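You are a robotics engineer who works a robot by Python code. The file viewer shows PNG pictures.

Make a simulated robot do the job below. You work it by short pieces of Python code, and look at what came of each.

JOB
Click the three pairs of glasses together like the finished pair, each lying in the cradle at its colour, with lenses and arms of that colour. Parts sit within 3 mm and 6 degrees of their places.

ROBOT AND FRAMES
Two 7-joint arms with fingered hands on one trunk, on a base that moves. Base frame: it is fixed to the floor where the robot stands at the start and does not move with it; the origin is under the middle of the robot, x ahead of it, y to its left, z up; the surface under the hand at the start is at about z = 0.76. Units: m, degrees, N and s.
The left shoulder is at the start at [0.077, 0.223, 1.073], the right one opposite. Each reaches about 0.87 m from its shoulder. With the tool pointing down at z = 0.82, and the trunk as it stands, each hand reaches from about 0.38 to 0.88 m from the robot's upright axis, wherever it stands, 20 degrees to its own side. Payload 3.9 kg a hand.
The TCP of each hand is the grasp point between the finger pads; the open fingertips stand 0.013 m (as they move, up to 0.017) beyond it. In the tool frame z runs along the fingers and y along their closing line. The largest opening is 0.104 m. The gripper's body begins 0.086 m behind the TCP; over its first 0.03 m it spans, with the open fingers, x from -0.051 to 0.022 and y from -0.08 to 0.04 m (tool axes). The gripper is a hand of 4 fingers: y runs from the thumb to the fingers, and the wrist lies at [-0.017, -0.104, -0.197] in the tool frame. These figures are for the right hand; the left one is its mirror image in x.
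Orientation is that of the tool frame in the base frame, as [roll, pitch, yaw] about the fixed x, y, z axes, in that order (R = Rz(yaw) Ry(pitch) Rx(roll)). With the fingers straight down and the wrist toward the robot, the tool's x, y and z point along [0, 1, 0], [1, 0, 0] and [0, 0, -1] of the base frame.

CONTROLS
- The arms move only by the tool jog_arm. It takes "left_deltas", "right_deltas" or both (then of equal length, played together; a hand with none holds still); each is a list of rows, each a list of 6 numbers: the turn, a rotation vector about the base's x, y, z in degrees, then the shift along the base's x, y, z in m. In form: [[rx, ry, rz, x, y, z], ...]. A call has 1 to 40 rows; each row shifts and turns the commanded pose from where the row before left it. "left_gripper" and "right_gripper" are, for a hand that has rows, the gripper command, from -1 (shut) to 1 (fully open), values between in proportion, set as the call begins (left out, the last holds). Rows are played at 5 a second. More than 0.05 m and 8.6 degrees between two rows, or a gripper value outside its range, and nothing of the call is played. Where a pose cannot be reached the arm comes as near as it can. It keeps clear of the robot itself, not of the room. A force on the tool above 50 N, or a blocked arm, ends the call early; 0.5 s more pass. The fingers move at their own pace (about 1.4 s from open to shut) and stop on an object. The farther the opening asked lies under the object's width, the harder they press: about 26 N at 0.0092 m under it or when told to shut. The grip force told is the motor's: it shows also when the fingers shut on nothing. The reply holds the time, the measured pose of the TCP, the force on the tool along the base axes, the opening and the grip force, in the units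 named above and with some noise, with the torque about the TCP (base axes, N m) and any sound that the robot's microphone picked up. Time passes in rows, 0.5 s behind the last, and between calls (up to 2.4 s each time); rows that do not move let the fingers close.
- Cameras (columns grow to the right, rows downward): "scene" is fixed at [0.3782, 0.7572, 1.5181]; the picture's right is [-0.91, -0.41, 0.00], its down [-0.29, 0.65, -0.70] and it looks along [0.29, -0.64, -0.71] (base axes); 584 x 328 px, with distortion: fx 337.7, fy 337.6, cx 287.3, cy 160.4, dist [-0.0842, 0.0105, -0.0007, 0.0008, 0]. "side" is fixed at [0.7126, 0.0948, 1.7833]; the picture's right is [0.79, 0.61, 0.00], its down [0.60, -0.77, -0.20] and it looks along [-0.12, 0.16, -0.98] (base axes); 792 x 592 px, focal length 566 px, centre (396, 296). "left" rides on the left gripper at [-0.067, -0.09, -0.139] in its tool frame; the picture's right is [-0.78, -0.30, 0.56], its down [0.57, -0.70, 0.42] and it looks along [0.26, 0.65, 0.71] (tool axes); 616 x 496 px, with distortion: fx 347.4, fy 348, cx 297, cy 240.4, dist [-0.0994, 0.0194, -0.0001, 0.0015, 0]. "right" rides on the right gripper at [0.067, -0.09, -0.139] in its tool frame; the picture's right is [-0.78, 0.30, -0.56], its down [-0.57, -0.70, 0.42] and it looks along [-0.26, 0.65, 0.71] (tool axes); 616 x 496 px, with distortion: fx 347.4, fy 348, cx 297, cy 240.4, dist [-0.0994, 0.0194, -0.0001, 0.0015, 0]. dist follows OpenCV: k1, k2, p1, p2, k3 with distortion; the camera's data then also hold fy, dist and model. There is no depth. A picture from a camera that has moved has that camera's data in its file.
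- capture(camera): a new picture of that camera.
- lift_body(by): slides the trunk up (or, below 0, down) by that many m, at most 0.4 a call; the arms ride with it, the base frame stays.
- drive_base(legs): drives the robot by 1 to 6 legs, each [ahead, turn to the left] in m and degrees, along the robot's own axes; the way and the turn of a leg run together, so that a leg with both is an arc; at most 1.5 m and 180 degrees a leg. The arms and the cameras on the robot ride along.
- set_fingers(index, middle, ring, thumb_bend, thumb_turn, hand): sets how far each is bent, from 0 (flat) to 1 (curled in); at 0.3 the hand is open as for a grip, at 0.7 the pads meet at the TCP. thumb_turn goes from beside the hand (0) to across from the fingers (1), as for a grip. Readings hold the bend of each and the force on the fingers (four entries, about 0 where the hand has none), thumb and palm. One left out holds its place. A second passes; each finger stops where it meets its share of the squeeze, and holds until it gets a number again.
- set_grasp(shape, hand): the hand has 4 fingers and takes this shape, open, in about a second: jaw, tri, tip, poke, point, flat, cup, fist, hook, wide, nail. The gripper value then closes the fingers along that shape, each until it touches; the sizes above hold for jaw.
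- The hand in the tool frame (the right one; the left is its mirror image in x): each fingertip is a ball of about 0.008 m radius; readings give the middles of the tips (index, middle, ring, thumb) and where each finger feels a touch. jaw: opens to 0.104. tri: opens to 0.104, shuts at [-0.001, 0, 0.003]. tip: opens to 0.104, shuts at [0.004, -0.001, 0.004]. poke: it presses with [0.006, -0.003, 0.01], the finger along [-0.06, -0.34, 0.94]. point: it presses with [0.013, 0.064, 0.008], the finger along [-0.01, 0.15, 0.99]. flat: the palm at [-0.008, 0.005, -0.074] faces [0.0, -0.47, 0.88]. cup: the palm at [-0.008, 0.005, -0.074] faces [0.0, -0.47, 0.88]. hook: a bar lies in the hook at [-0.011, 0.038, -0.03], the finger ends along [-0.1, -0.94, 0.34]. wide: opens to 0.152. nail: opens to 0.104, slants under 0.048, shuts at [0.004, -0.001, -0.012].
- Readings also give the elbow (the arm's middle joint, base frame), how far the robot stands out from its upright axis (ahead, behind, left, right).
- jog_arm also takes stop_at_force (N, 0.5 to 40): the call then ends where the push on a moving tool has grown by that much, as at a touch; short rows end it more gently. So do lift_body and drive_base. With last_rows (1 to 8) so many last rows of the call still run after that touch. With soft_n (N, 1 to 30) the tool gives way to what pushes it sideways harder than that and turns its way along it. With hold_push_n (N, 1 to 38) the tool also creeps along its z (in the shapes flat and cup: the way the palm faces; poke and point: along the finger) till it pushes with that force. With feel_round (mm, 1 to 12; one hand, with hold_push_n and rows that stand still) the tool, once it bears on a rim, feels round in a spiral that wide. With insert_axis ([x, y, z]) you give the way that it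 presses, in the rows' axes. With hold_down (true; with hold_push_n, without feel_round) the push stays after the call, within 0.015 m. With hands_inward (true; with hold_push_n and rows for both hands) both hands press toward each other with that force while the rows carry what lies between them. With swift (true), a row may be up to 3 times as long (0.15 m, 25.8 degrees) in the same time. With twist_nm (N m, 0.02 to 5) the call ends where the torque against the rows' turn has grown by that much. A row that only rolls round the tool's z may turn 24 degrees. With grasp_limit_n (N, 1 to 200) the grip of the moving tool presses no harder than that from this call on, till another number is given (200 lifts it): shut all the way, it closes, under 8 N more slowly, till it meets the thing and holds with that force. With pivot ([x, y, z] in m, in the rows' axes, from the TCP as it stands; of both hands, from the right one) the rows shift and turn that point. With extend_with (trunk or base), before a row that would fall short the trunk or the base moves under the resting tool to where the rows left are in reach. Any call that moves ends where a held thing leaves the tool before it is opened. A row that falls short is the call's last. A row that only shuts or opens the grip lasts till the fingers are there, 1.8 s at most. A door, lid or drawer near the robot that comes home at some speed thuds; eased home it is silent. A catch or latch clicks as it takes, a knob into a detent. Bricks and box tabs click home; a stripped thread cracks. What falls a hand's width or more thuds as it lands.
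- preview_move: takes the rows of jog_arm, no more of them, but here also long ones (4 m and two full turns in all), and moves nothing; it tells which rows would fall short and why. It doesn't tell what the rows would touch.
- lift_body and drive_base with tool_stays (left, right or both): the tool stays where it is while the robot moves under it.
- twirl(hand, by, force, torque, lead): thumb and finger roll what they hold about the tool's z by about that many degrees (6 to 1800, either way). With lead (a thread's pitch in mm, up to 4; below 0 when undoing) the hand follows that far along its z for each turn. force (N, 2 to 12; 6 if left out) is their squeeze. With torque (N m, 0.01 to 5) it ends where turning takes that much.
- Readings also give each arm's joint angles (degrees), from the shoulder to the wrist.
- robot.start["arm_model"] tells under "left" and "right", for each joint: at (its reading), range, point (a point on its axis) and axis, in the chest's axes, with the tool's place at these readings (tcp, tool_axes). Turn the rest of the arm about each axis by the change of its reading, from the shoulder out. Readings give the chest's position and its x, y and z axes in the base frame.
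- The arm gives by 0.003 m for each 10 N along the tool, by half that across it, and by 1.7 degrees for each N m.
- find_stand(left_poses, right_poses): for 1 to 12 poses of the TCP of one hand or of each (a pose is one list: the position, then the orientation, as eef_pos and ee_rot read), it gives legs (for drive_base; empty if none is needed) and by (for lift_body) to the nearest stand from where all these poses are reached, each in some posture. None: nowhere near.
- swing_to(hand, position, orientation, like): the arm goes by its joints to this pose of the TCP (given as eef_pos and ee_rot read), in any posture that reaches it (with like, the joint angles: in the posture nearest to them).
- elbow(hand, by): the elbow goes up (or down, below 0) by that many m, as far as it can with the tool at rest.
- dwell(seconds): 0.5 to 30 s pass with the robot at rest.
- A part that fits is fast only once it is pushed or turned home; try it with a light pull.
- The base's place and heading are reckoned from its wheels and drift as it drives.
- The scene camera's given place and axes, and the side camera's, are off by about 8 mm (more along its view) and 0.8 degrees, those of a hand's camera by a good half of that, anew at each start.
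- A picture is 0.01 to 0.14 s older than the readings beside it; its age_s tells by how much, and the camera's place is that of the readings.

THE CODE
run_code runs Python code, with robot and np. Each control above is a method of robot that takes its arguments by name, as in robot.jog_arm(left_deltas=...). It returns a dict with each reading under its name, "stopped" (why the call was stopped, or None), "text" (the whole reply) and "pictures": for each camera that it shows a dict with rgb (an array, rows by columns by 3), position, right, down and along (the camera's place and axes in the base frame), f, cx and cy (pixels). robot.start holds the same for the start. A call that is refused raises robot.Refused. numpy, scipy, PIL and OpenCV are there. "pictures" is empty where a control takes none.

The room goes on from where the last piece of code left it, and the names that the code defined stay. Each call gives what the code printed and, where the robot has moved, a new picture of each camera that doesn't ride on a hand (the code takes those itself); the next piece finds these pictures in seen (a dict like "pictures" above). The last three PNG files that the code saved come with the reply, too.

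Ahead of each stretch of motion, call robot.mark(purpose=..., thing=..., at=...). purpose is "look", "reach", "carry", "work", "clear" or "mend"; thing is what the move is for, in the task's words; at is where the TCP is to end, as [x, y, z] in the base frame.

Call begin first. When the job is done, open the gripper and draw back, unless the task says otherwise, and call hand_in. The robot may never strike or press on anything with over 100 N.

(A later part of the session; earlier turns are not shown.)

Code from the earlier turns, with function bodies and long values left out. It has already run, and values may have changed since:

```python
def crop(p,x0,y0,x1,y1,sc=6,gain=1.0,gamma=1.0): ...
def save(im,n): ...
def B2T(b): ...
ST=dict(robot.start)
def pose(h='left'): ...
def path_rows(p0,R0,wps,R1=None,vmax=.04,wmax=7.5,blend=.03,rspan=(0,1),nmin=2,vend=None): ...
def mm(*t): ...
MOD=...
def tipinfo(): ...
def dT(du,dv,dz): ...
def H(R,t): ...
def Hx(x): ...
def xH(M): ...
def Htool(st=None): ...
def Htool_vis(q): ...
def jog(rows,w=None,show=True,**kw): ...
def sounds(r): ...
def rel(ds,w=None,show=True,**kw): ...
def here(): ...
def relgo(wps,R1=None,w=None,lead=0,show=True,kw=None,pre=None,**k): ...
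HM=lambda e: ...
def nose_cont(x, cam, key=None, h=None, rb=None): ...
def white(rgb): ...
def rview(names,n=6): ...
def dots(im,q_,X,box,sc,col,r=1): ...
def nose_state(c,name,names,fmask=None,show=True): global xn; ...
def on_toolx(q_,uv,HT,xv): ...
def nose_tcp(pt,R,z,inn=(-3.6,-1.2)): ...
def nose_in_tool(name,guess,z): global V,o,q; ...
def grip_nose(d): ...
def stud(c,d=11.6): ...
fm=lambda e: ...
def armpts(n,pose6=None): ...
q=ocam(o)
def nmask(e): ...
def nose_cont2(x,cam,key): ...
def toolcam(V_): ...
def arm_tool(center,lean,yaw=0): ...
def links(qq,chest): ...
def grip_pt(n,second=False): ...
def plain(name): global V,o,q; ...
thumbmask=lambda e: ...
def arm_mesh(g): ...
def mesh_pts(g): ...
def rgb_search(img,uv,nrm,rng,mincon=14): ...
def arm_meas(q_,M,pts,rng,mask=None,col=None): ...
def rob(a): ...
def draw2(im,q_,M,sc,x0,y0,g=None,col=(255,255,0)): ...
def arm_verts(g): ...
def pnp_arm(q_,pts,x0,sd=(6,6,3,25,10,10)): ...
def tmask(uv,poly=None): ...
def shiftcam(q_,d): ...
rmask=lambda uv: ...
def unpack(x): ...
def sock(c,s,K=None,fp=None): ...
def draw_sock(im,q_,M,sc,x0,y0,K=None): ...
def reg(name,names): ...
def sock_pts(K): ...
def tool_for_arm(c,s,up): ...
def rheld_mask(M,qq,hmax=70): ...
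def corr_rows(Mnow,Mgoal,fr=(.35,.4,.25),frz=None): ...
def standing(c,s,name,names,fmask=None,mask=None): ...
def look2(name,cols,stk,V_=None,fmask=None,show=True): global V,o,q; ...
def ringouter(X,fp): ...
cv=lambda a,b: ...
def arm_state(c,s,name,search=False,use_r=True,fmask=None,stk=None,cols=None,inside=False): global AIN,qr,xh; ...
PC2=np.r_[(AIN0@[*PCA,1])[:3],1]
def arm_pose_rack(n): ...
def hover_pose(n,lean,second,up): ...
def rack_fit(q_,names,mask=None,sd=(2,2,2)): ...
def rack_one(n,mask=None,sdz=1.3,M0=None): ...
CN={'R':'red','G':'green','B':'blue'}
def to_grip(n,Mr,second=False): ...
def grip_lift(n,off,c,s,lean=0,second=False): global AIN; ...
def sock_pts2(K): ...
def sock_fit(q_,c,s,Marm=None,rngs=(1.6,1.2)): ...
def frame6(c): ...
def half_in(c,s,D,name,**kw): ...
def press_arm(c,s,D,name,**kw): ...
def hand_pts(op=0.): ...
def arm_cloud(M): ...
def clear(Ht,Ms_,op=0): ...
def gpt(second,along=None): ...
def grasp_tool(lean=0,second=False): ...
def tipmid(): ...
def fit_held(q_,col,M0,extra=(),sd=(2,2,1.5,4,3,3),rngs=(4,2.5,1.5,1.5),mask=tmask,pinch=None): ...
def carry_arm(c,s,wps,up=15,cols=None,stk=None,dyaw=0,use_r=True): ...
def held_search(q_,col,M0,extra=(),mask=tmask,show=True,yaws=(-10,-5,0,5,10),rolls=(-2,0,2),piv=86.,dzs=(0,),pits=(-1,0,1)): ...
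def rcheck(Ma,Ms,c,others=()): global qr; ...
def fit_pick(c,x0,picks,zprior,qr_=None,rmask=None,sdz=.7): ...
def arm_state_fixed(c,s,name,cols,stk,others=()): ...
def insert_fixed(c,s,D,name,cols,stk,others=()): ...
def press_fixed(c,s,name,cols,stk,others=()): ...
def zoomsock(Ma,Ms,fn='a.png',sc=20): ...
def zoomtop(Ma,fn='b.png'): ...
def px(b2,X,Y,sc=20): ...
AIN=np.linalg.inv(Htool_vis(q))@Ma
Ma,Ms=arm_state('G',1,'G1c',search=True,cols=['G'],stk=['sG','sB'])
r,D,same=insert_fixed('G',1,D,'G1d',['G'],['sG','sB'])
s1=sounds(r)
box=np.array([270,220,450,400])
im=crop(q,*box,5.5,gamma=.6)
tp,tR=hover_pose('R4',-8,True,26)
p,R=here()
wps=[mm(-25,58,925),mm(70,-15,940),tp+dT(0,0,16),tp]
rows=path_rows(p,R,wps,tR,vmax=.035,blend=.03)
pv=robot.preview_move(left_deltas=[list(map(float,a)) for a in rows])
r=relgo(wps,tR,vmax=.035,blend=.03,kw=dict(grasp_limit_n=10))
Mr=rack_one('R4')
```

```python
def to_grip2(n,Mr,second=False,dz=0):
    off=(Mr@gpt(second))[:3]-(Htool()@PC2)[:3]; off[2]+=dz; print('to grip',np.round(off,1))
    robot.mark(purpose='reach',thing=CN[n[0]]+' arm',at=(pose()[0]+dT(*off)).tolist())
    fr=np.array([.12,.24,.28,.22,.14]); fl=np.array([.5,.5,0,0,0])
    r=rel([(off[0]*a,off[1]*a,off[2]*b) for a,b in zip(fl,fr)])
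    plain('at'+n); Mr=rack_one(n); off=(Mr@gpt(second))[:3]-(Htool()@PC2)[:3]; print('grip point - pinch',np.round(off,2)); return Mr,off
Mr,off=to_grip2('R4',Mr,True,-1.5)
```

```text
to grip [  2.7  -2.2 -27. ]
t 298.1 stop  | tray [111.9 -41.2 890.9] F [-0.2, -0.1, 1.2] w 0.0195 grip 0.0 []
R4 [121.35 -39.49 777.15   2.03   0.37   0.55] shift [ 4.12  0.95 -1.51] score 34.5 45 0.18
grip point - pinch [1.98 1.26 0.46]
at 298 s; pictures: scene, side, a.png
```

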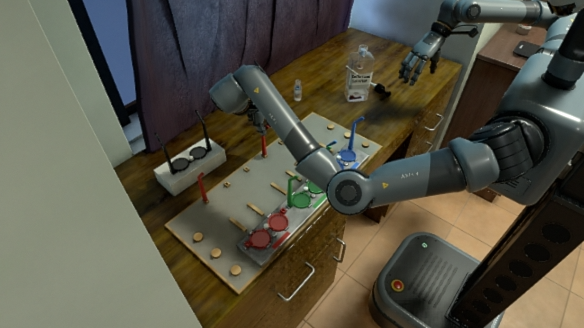

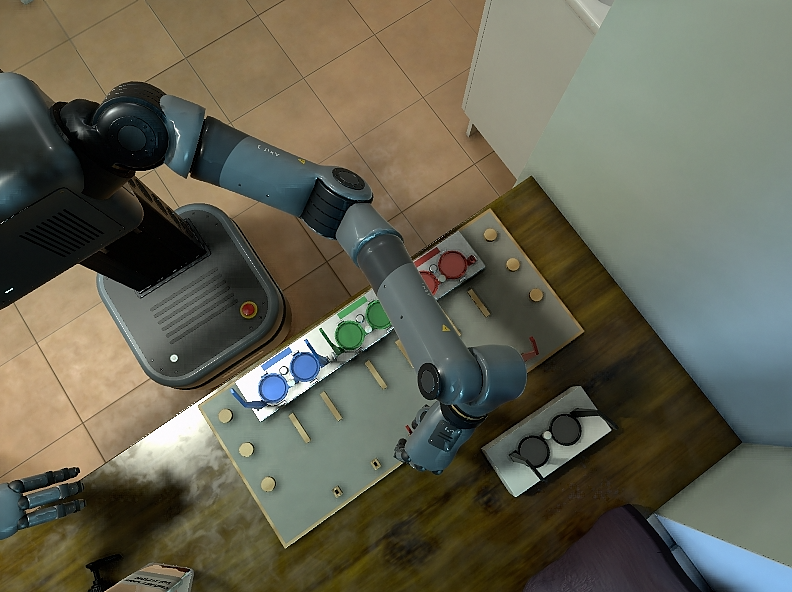

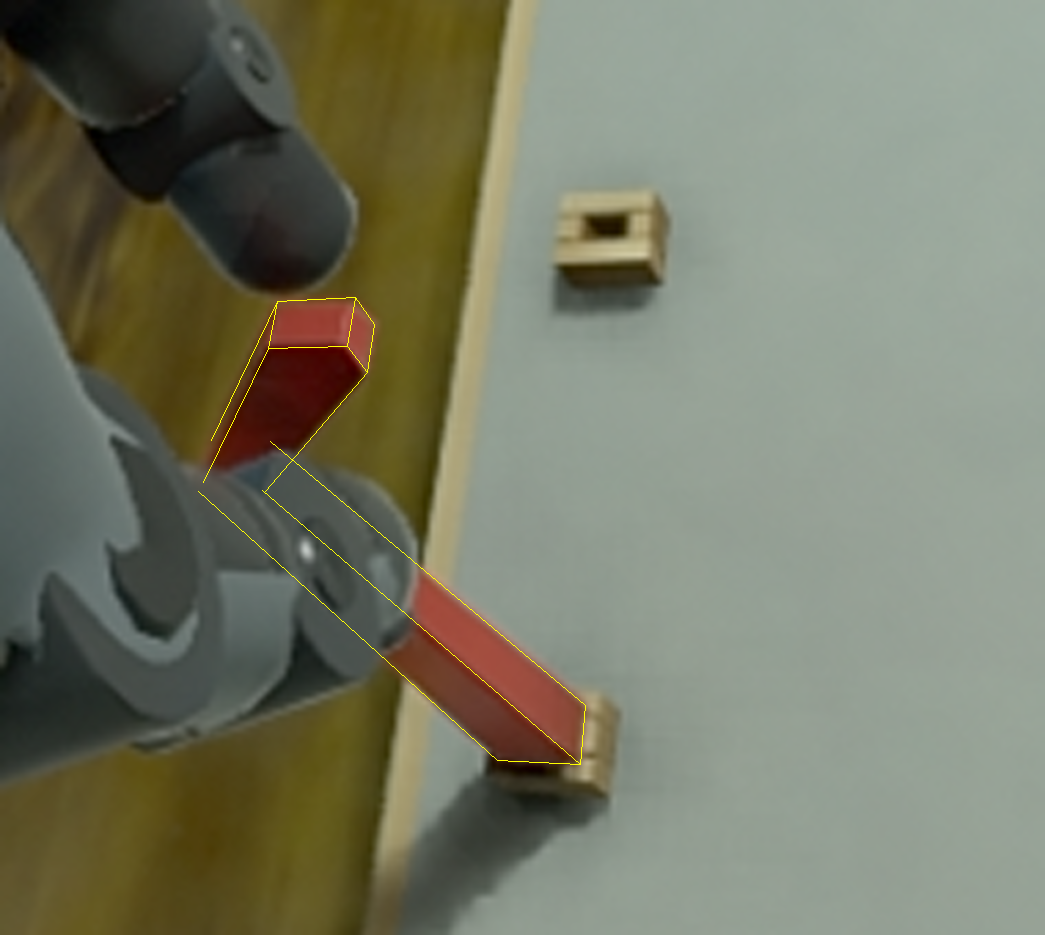

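```python
_rel=rel
ZS=[]
def rel(ds,w=None,show=True,**kw):
    r=_rel(ds,w,show,**kw); ZS.append(B2T(r['left_eef_pos'])[2]*1000); return r
ok=grip_lift('R4',np.array([1.3,1.7,-.6]),'R',-1,-8,True); ZG=ZS[1]; print('shoulder z by kinematics',778.66+ZS[-1]-ZG)
```

```text
t 298.8 stop  | tray [111.8 -41.3 890.6] F [-0.6, -0.1, -0.4] w 0.0195 grip 0.1 []
t 300.7 stop  | tray [111.6 -40.9 890.3] F [-0.3, -0.4, -0.2] w 0.0 grip 10.3 []
  tips I [107.9 -48.6 888. ] T [107.7 -33.  887.9] mid [107.8 -40.8 887.9] yaw -89.3 dist 15.6 tool [-0.0066, 0.0046, 0.0037] [0.0009, -0.0089, 0.0018] ff [9.4, 0.1, 0.1, 0.0, 9.5, 0.0]
t 301.8 stop  | tray [112.4 -40.4 913.6] F [0.1, 0.1, -0.8] w 0.0 grip 9.4 []
  tips I [108.6 -48.1 911.3] T [108.4 -32.5 911.2] mid [108.5 -40.3 911.2] yaw -89.3 dist 15.6 tool [-0.0066, 0.0046, 0.0037] [0.0009, -0.0089, 0.0018] ff [9.5, 0.0, 0.0, 0.1, 9.5, 0.0]
scores [57.5, 56.2, 49.8, 49.0] yaw/pitch [[-4.4, 1.1], [-3.0, 0.8], [-2.0, 0.1], [-2.2, 0.0]]
held [119.05 -45.59 800.95  -4.48   1.05  -1.64] sd [0.26 0.2  0.63 0.49 0.1  0.1 ] [54] 0.19 pinch [-12.9   1.3 110.2]
pinch in arm frame [-12.5    0.29 107.65]
shoulder z by kinematics 801.96
at 302 s; pictures: scene, side, a.png
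```

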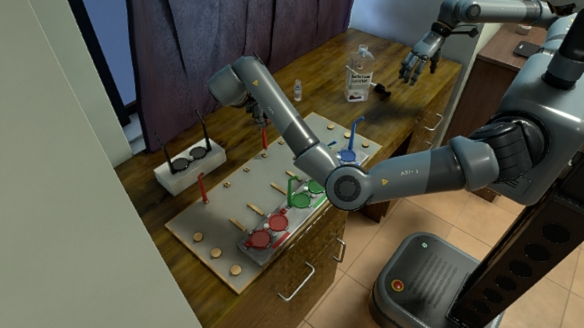

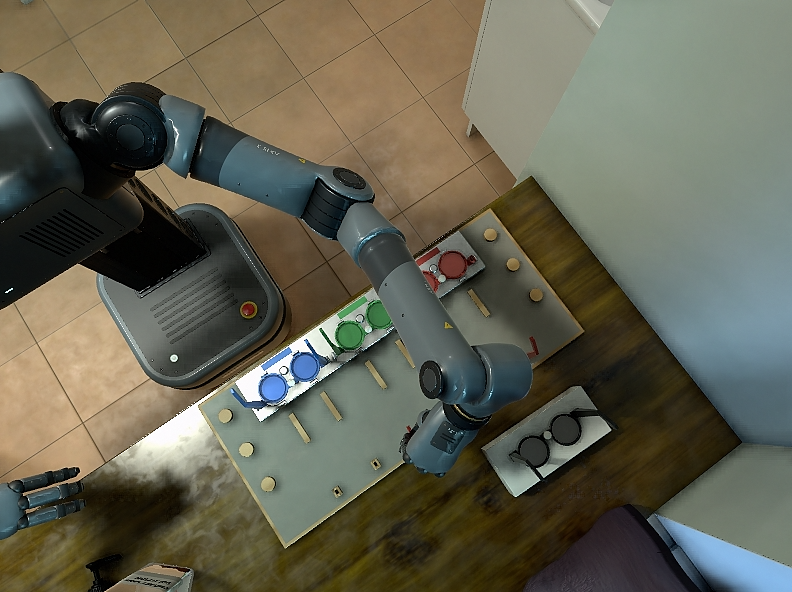

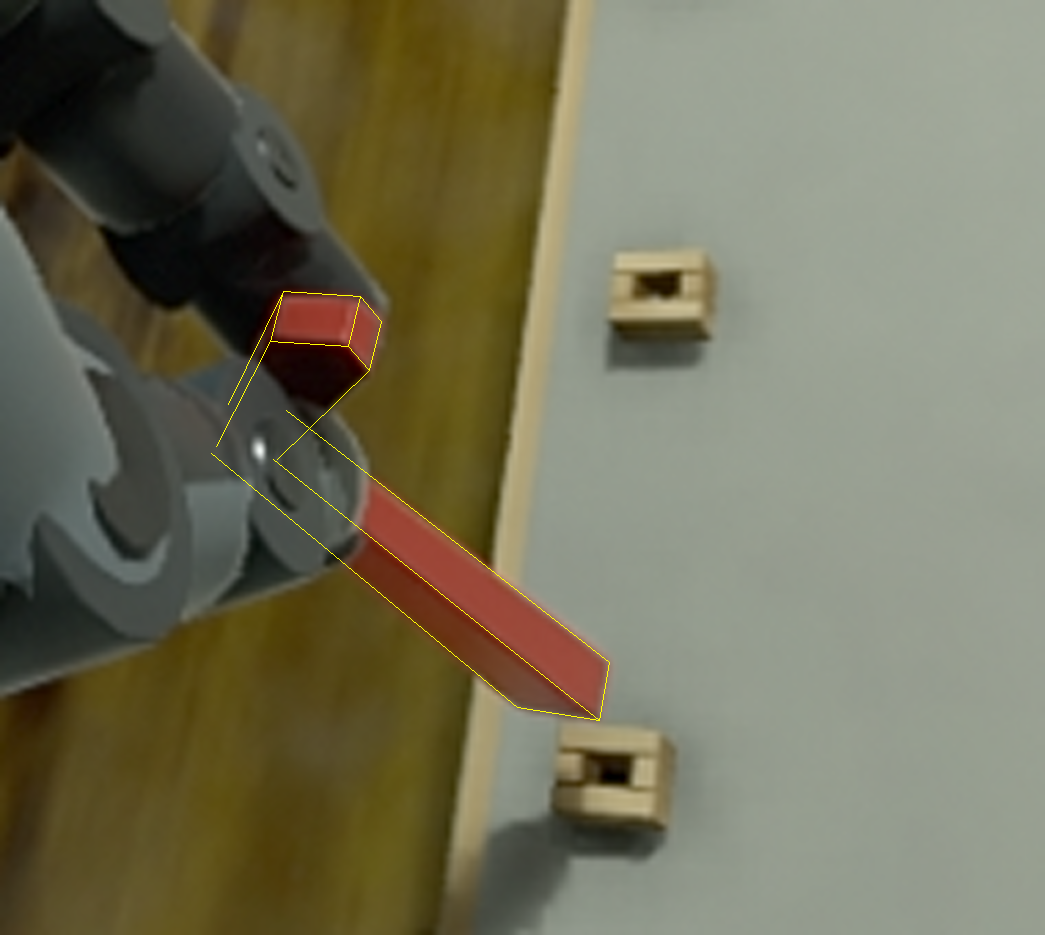

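```python
Ht=sock('R',-1)@Hx([0,0,15,-4,0,0])@np.linalg.inv(AIN); print(np.round(Ht[:3,3],1))
Mn=sock('G',1)
print([clear(H(np.eye(3),[du,0,dz])@Ht,[Mn],0) for du,dz in ((60,6),(30,4),(10,2),(0,0),(0,-5),(0,-15))])
Ma,Ms=carry_arm('R',-1,[(75,5,930),(-15,101,932)],up=15,cols=['G','R'],stk=['sG','sR'],dyaw=-4,use_r=False)
```

```text
[-88.   97.5 925.3]
[np.float64(50.2), np.float64(27.8), np.float64(15.4), np.float64(9.9), np.float64(8.0), np.float64(4.5)]
t 304.9 stop  | tray [-88.   97.2 925.9] F [-0.3, 0.0, 0.4] w 0.0 grip 9.9 []
  miss [-0.  -0.3  0.6] rows 13 joints [1.5, 67.4, 26.8, 103.5, 107.6, -99.3, -39.8]
  tips I [-91.7  89.5 923.3] T [-93.  104.8 922.2] mid [-92.3  97.2 922.7] yaw -85.3 dist 15.3 tool [-0.0066, 0.0046, 0.0037] [0.0001, -0.0092, 0.0034] ff [10.8, 0.1, 0.0, 0.1, 10.8, 0.1]
elbow [-429.  160.  980.]
overR-1 TCP shift [0.27 0.15 1.08] rot [ 0.07 -0.14  0.06] frames [-89.6   -0.44  -0.23 -90.   161.93   0.14] sd [0.17 0.25 0.2  0.16 0.2  0.19] {'sG': 24, 'sR': 16} [46, 37] 0.21
scores [50.4, 50.2, 50.2, 50.2] yaw/pitch [[2.9, 0.9], [3.0, 0.9], [3.0, 0.9], [3.0, 0.9]]
held [-81.18  93.78 814.53   2.99   0.92  -1.51] sd [0.28 0.19 0.59 0.56 0.11 0.13] [49] 0.22 pinch [-12.4   1.2 109.2]
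socket seen by left, shift [-0.06 -0.02] 20
ARM in socket frame [-2.9  -1.7  16.83  2.85  0.92 -1.51] peg tip [-3.02 -1.91  8.83]
at 305 s; pictures: scene, side, a.png
```

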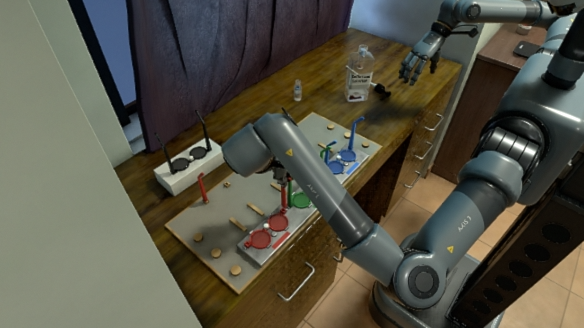

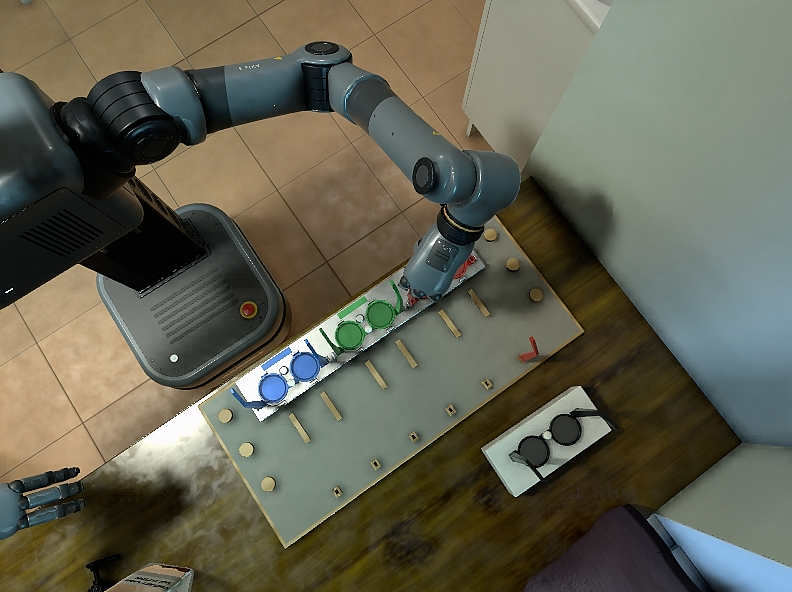

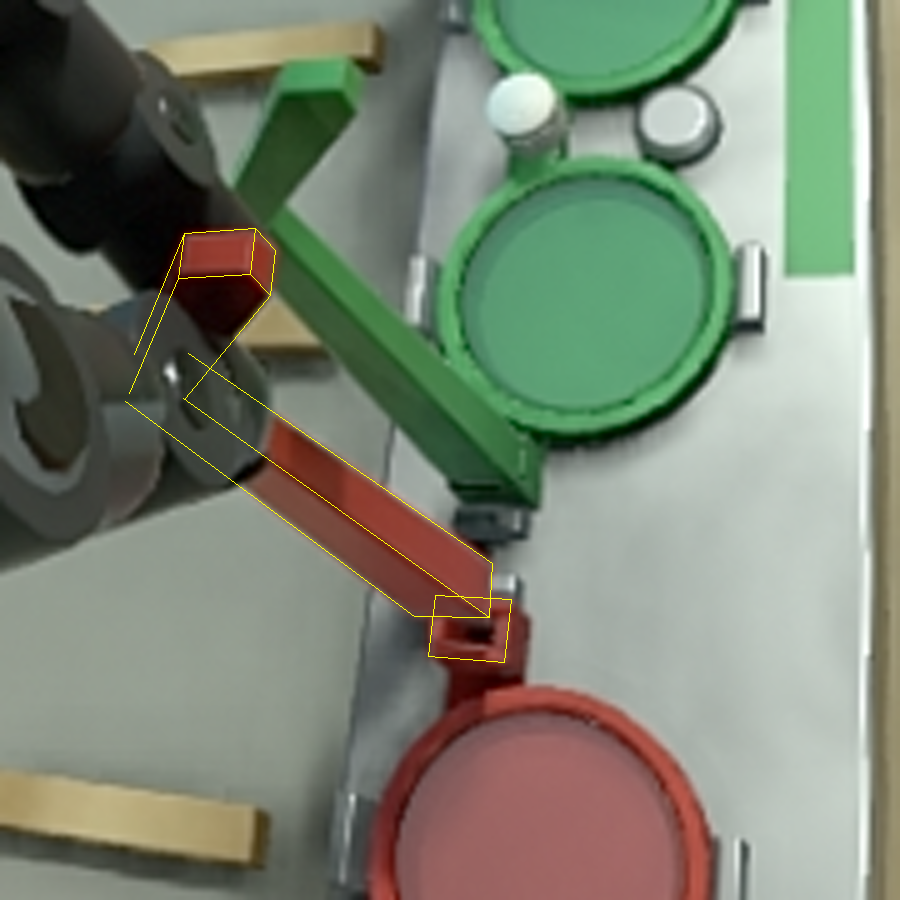

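```python
b2=zoomsock(Ma,Ms); print(b2); zoomtop(Ma)
```

```text
[334 336 379 381]
at 305 s; pictures: a.png, b.png
```

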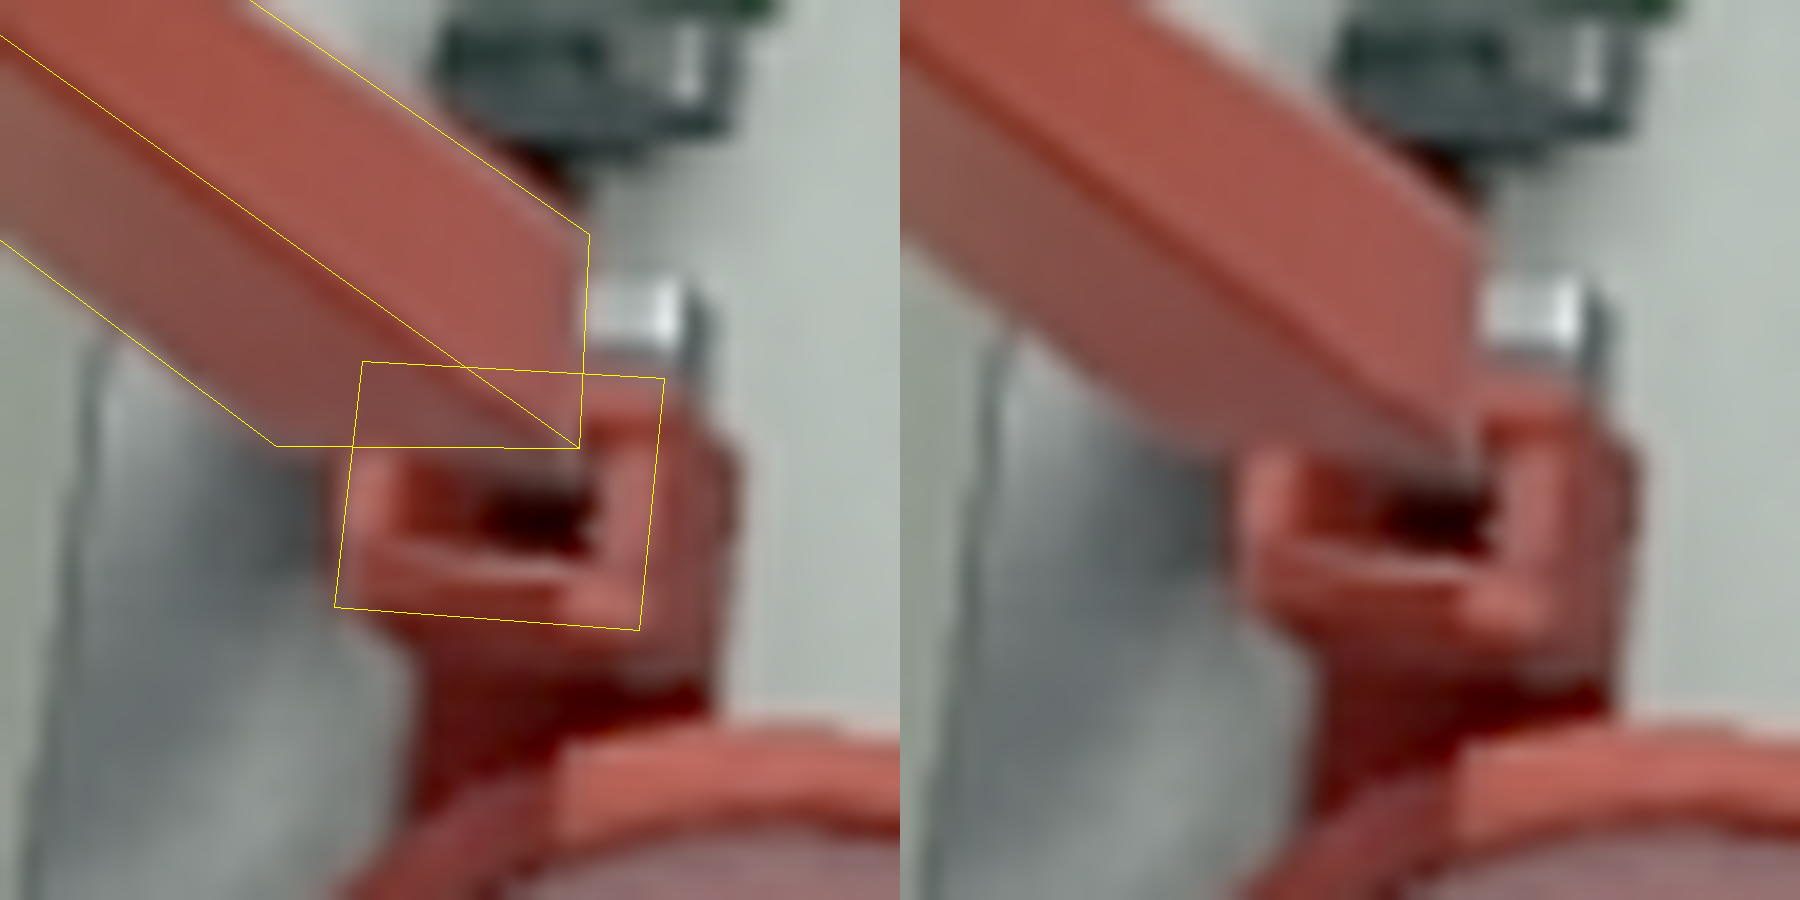

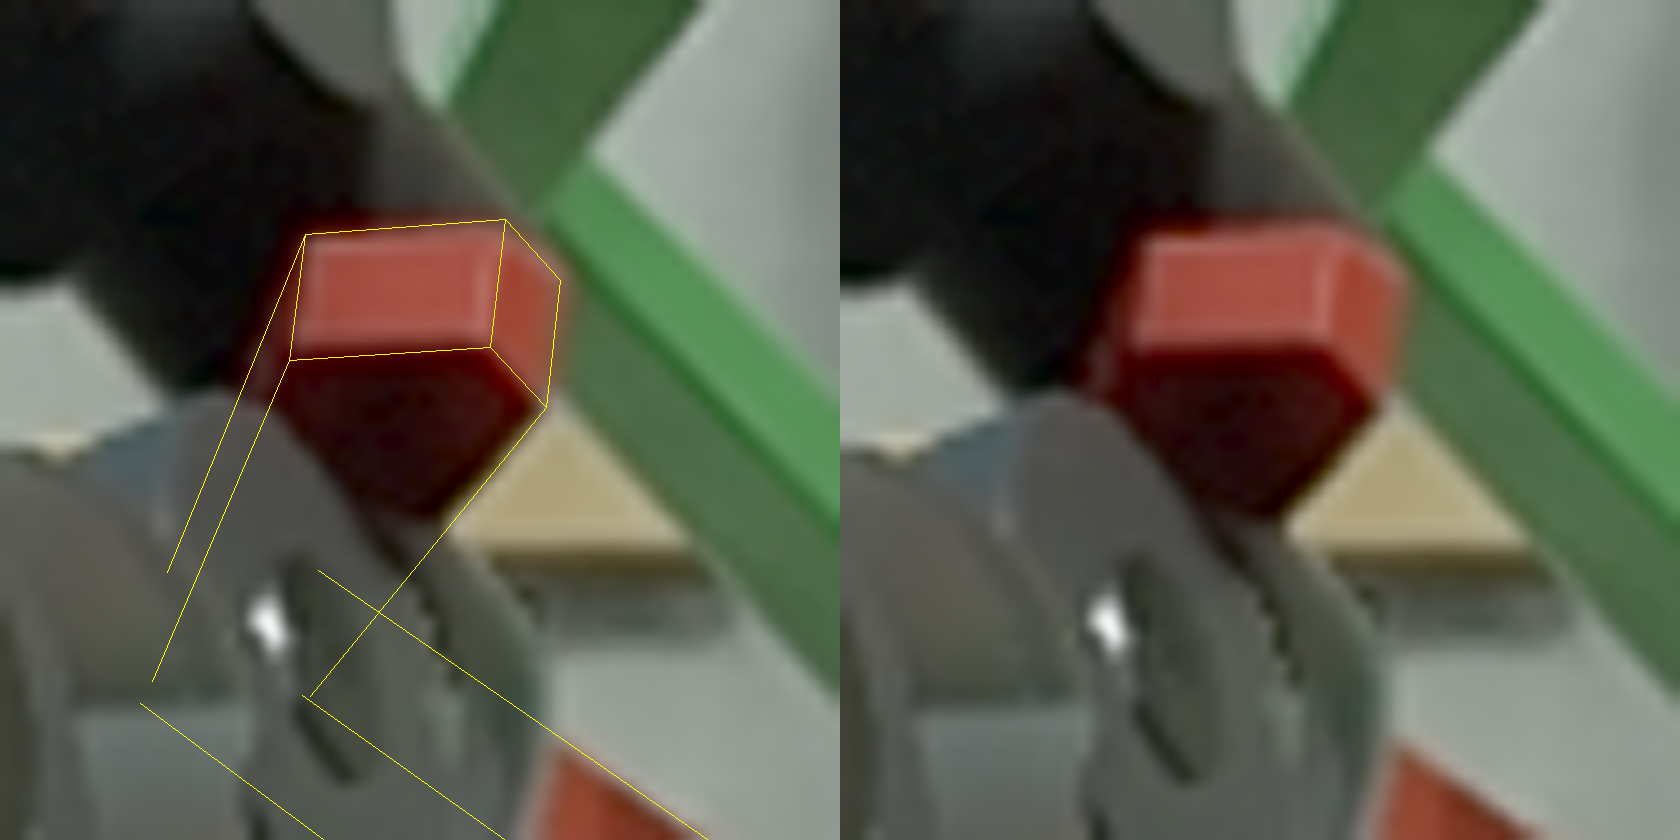

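```python
x=fit_pick('R',xH(Ma),{'a--':px(b2,583,238),'a-+':px(b2,574,455),'a++':px(b2,275,447)},814.6)
Ma=Hx(x); AIN=np.linalg.inv(Htool_vis(q))@Ma
rows,d=corr_rows(Ma,Ms@Hx([0,0,10.3,-.3,0,0]))
robot.mark(purpose='carry',thing='red arm',at=(pose()[0]+dT(*d)).tolist())
r=jog(rows); tipinfo()
Ma,Ms=arm_state_fixed('R',-1,'R-1b',['G','R'],['sG','sR'],[sock('G',1)])
```

```text
picked fit [-81.01  93.78 814.35   2.56   0.86  -1.39] [41] pinch [-12.5   1.4 109.3]
corr [ 1.19 -0.7  -6.4 ] [ 1.4  -0.83 -2.73]
t 305.9 stop  | tray [-86.   97.  919.2] F [0.3, -0.9, -0.7] w 0.0 grip 10.2 []
  tips I [-89.9  89.6 916.3] T [-90.5 104.9 915.6] mid [-90.2  97.2 916. ] yaw -87.9 dist 15.3 tool [-0.0066, 0.0046, 0.0037] [0.0001, -0.0092, 0.0034] ff [10.8, 0.0, 0.0, 0.0, 10.8, 0.0]
R-1b TCP shift [-0.58  0.14  1.56] rot [ 0.11 -0.09  0.06] frames [-89.1   -1.22  -0.11 -89.92 161.94   0.05] sd [0.16 0.22 0.2  0.15 0.19 0.18] {'sG': 24, 'sR': 18} [47, 38] 0.28
socket shift [-0.07 -0.09] 18
ARM in socket frame [ 0.42  0.91 10.51 -0.03 -0.19  0.17] peg tip [0.44 0.94 2.51]
at 306 s; pictures: scene, side, a.png, b.png
```

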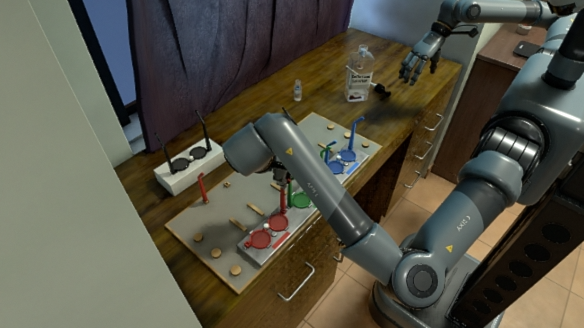

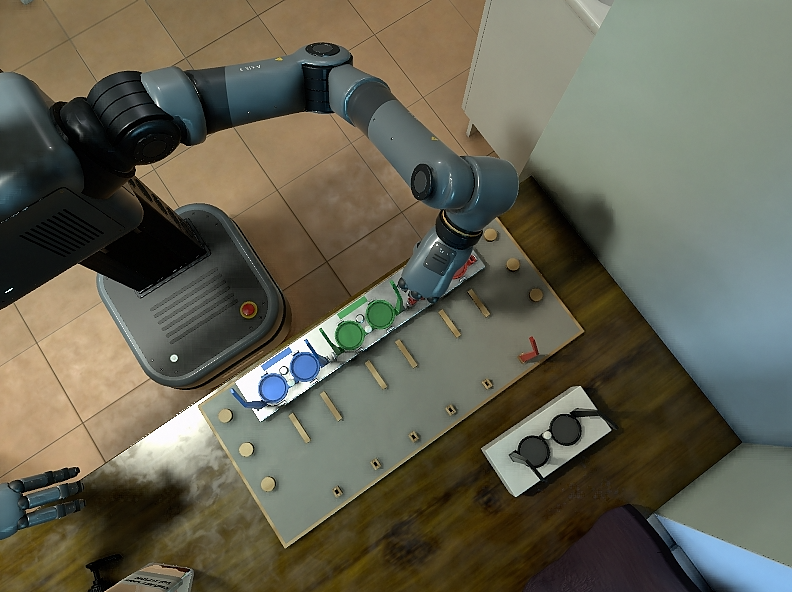

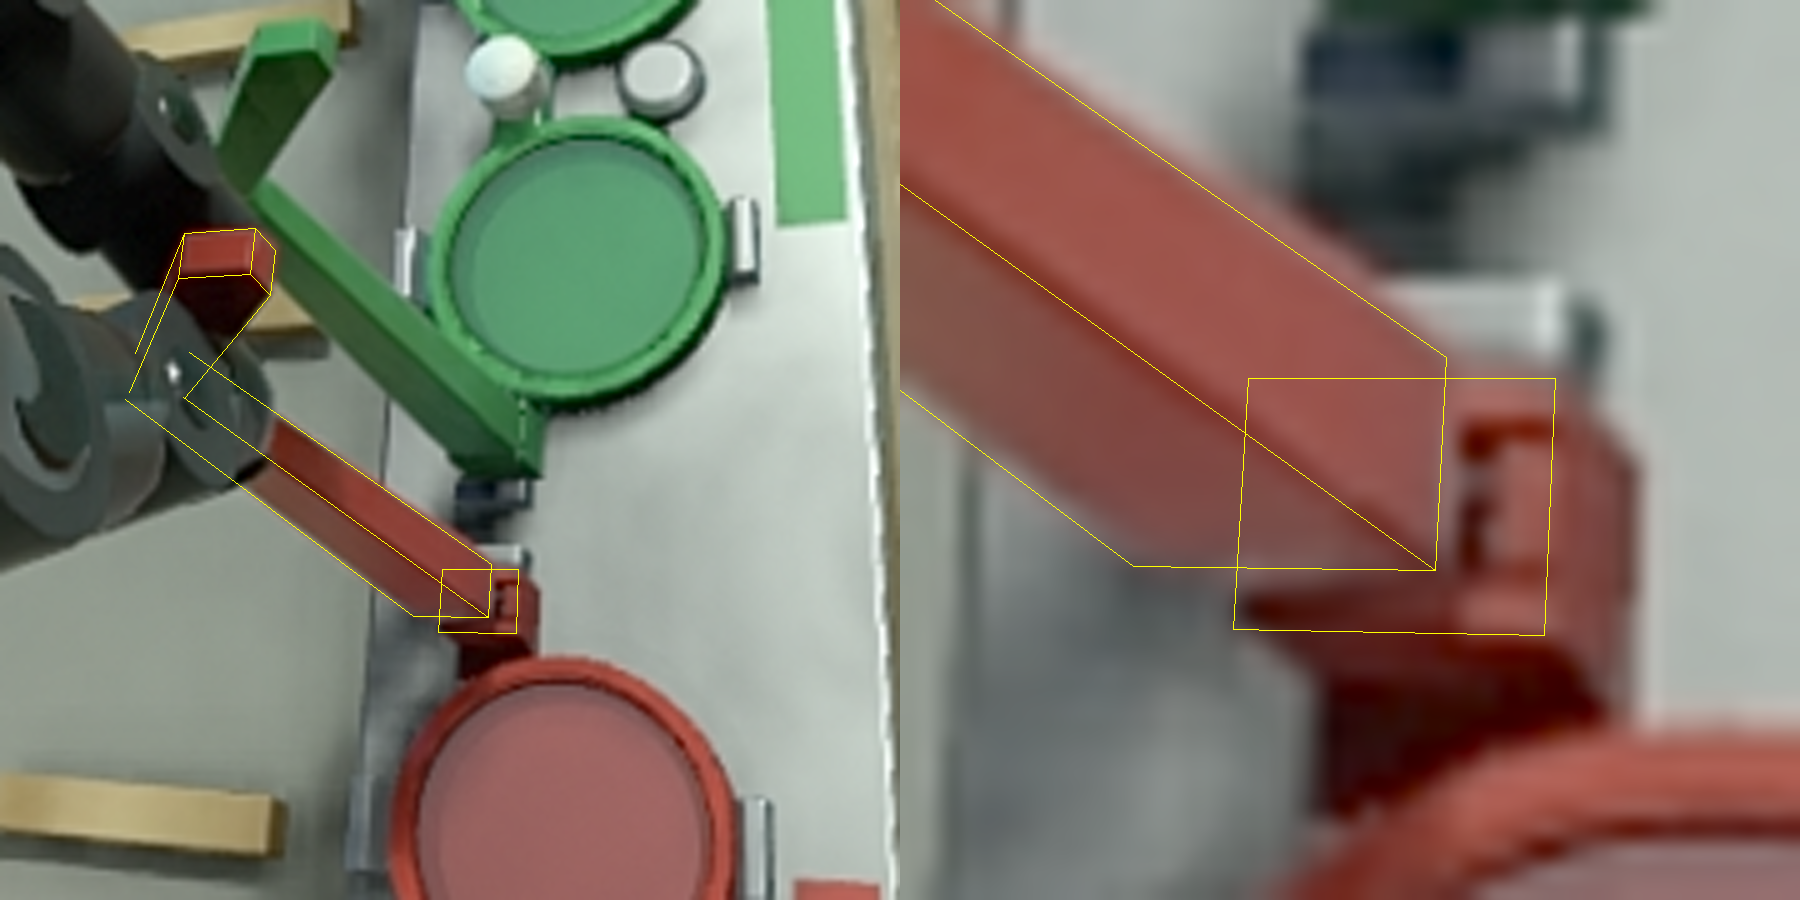

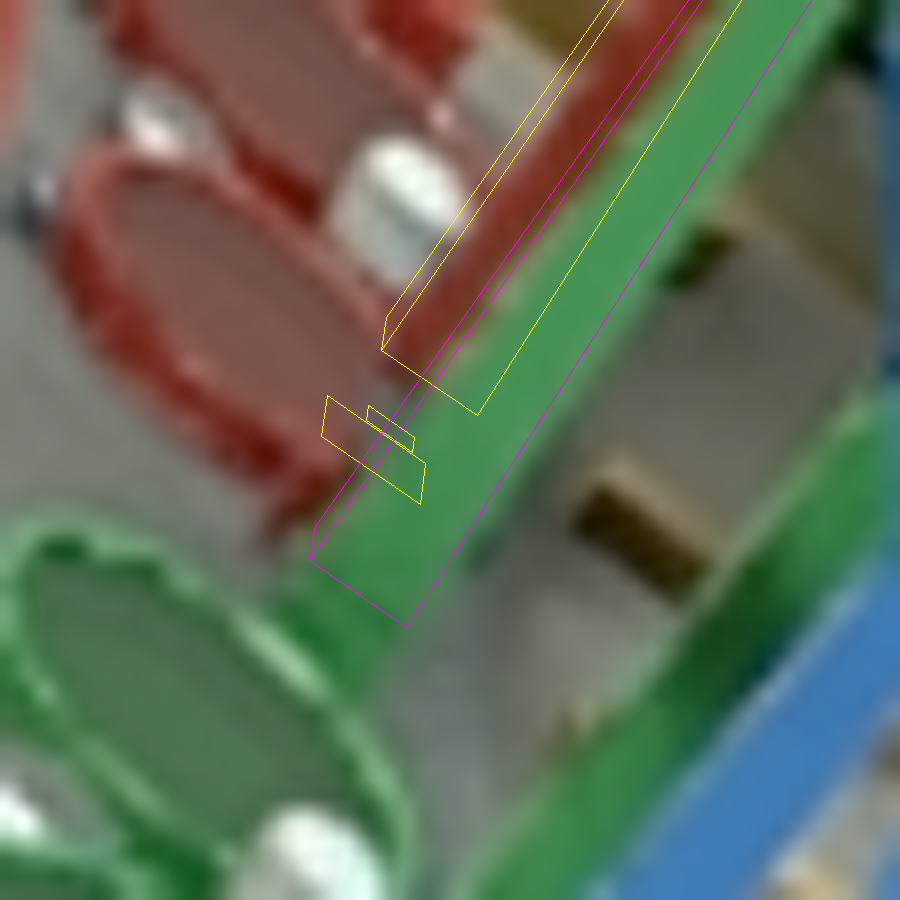

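```python
for k,v in zip('uva',(-89.9,.46,-.1)): MOD['cG'+k]=v
r,D,same=insert_fixed('R',-1,np.linalg.inv(Ms)@Ma,'R-1c',['R'],['sG','sR'],[sock('G',1)])
print(same,r['stopped'])
if same and not r['stopped']:
    r=press_fixed('R',-1,'R-1d',['R'],['sG','sR'],[sock('G',1)])
print([clear(Htool_vis(q),[sock('G',1)],op) for op in (0,4.5,6)])
```

```text
t 307.1 stop  | tray [-86.6  95.5 913.6] F [-0.2, -0.3, -0.4] w 0.0 grip 10.2 []
  tips I [-90.5  88.1 910.7] T [-91.1 103.4 910. ] mid [-90.8  95.8 910.4] yaw -87.9 dist 15.3 tool [-0.0066, 0.0046, 0.0037] [0.0001, -0.0092, 0.0034] ff [10.8, 0.0, 0.1, 0.0, 10.8, 0.0]
R-1c TCP shift [0.05 0.18 0.11] rot [ 0.01 -0.03  0.06] frames [-90.   161.82   0.09] sd [0.15 0.18 0.18] {'sG': 24, 'sR': 17} [37] 0.11
socket shift [-0.15 -0.15] 17
ARM in socket frame [ 0.41 -0.12  3.45 -0.06 -0.12  0.27] peg tip [ 0.43 -0.08 -4.55]
True None
t 309.1 stop stopped in row 7 (left hand): the force on the tool changed by as much | tray [-86.3  96.5 908.5] F [0.3, 0.4, 2.0] w 0.0 grip 10.0 ['heard: snap']
  tips I [-89.9  87.6 905.2] T [-89.8 103.  905.1] mid [-89.9  95.3 905.2] yaw -90.6 dist 15.4 tool [-0.007, 0.006, 0.0042] [0.0003, -0.0075, 0.0032] ff [10.8, 0.0, 0.1, 0.0, 10.9, 0.0]
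R-1d TCP shift [-0.03 -1.07  0.64] rot [ 0.09 -0.03  0.04] frames [-89.86 161.74   0.03] sd [0.15 0.18 0.18] {'sG': 24, 'sR': 17} [37] 0.13
socket shift [-0.06 -0.21] 17
ARM in socket frame [ 0.54 -0.46 -1.11 -0.02 -0.13  0.18] peg tip [ 0.55 -0.44 -9.11]
[np.float64(2.3), np.float64(0.6), np.float64(-0.0)]
at 309 s; pictures: scene, side, a.png, b.png
```

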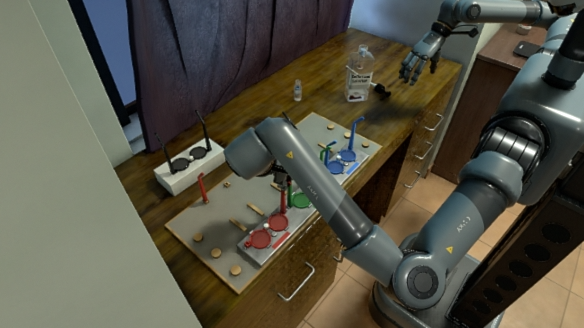

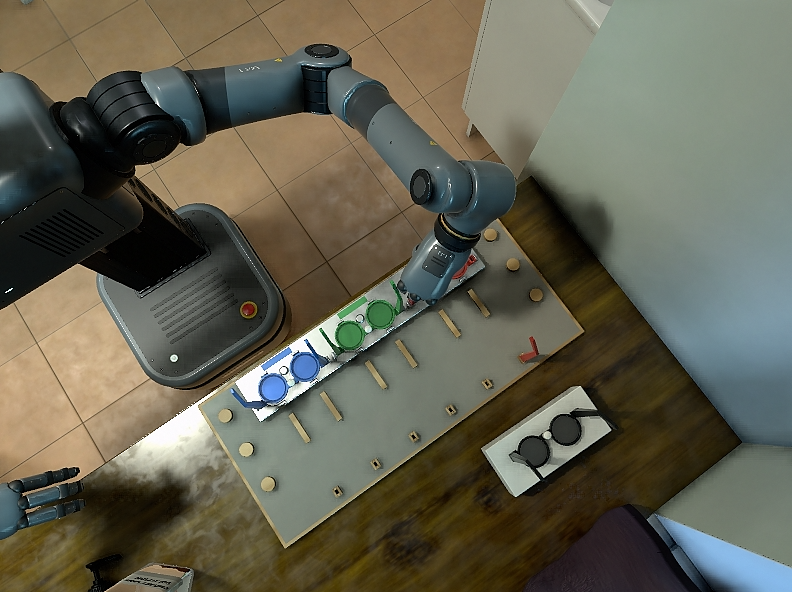

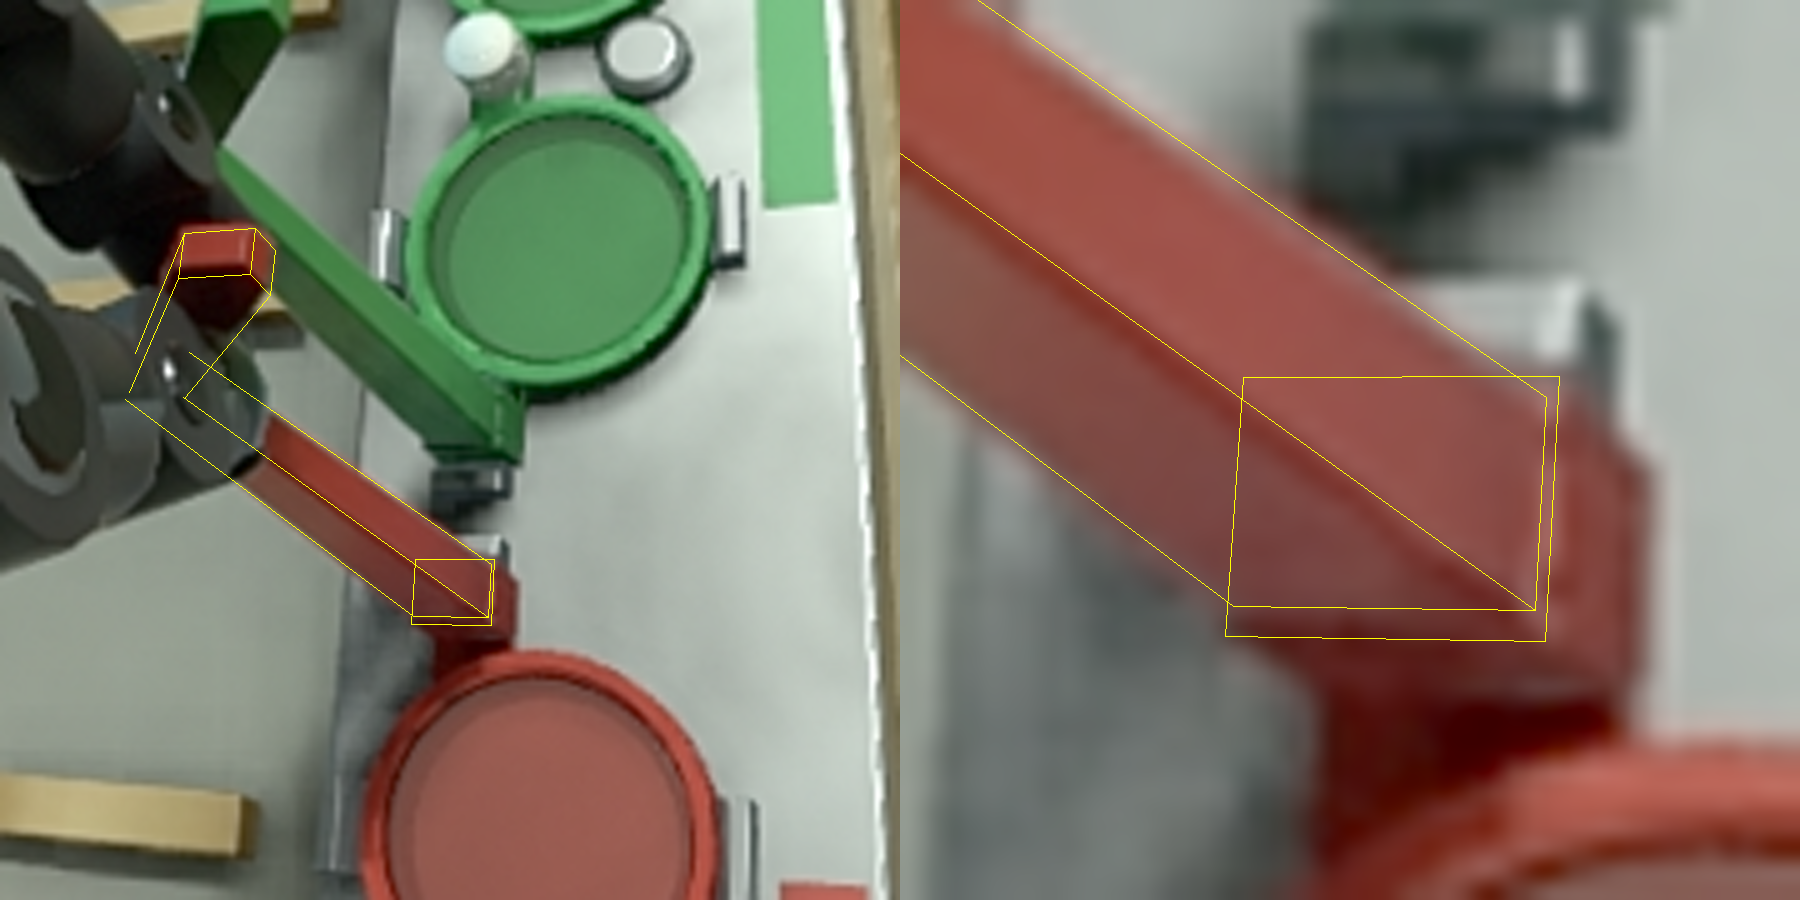

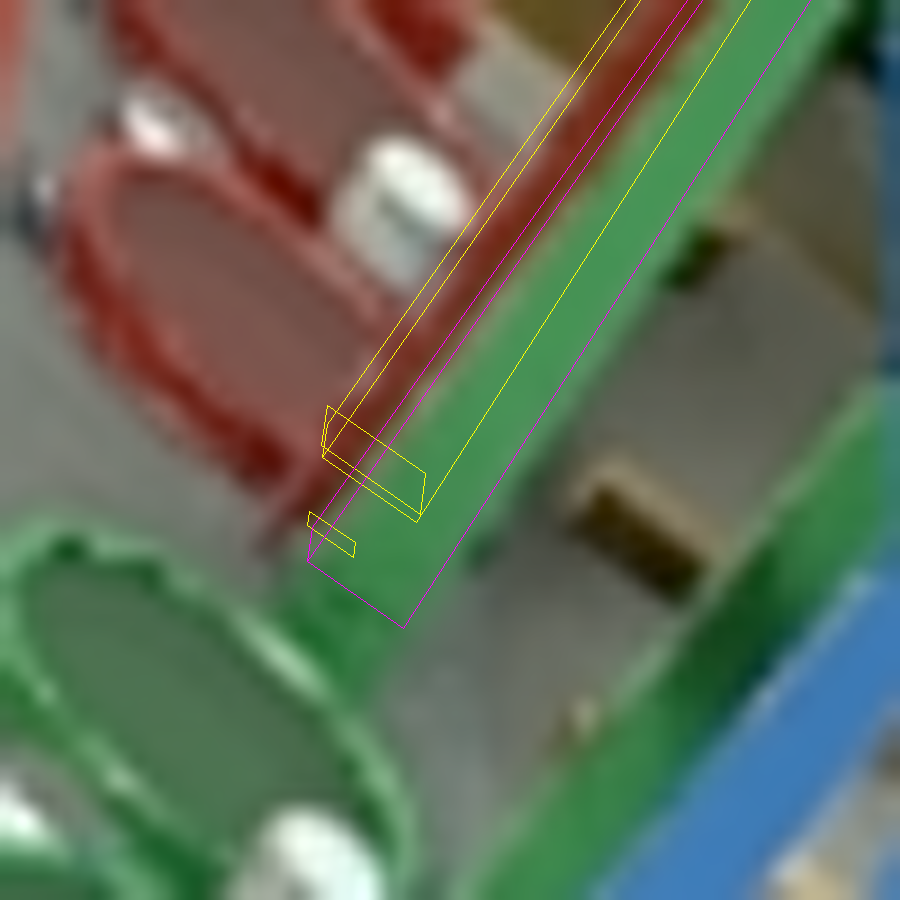

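```python
plain('preRelR'); q0=dict(q); box=np.array([280,200,380,320]); im0=crop(q,*box,7,gamma=.6); draw2(im0,q,sock('G',1),7,*box[:2],col=(255,0,255))
robot.mark(purpose='clear',thing='red arm',at=(pose()[0]+dT(33,0,25)).tolist())
r=rel([(0,0,0)],w=0,grasp_limit_n=3); tipinfo()
if not sounds(r):
    r=rel([(0,0,0)]*2,w=.008); tipinfo(); print(r.get('left_mean force'))
look2('relR',['R'],['sG','sR']); HT=Htool_vis(q)
im=crop(q,*box,7,gamma=.6); draw2(im,q,sock('G',1),7,*box[:2],col=(255,0,255)); draw2(im,q,sock('R',-1),7,*box[:2]); save(np.hstack([im0,im]),'a.png')
ft=np.array(ST['left_fingertips'])*1000; Mi=np.linalg.inv(sock('R',-1))@HT
print('index',np.round(Mi@np.r_[ft[0],1],1),'thumb',np.round(Mi@np.r_[ft[3],1],1))
```

```text
t 309.7 stop  | tray [-86.2  96.4 908.7] F [-1.0, -0.9, 2.8] w 0.0 grip 4.6 []
  tips I [-90.1  87.2 904.2] T [-91.  104.5 905.3] mid [-90.6  95.9 904.8] yaw -87.0 dist 17.3 tool [-0.0072, 0.0061, 0.0054] [-0.0001, -0.0095, 0.0032] ff [6.2, 0.0, 0.0, 0.0, 6.0, 0.0]
t 311.4 stop  | tray [-84.7  96.6 908.2] F [-0.5, 0.0, -0.4] w 0.008 grip 0.0 []
  tips I [-87.2  83.2 904.6] T [-90.4 106.2 904.8] mid [-88.8  94.7 904.7] yaw -81.9 dist 23.2 tool [-0.008, 0.0106, 0.0047] [-0.0002, -0.0112, 0.0032] ff [0.0, 0.0, 0.0, 0.1, 0.1, 0.0]
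[0.11, -0.19, 0.92]
relR TCP shift [-1.08 -0.47  0.3 ] rot [0.04 0.02 0.02] frames [-90.01 162.57   0.12] sd [0.15 0.18 0.18] {'sG': 24, 'sR': 17} [37] 0.14
index [-10.  -13.4 107.2   1. ] thumb [-13.2   9.6 107.4   1. ]
at 311 s; pictures: scene, side, a.png
```

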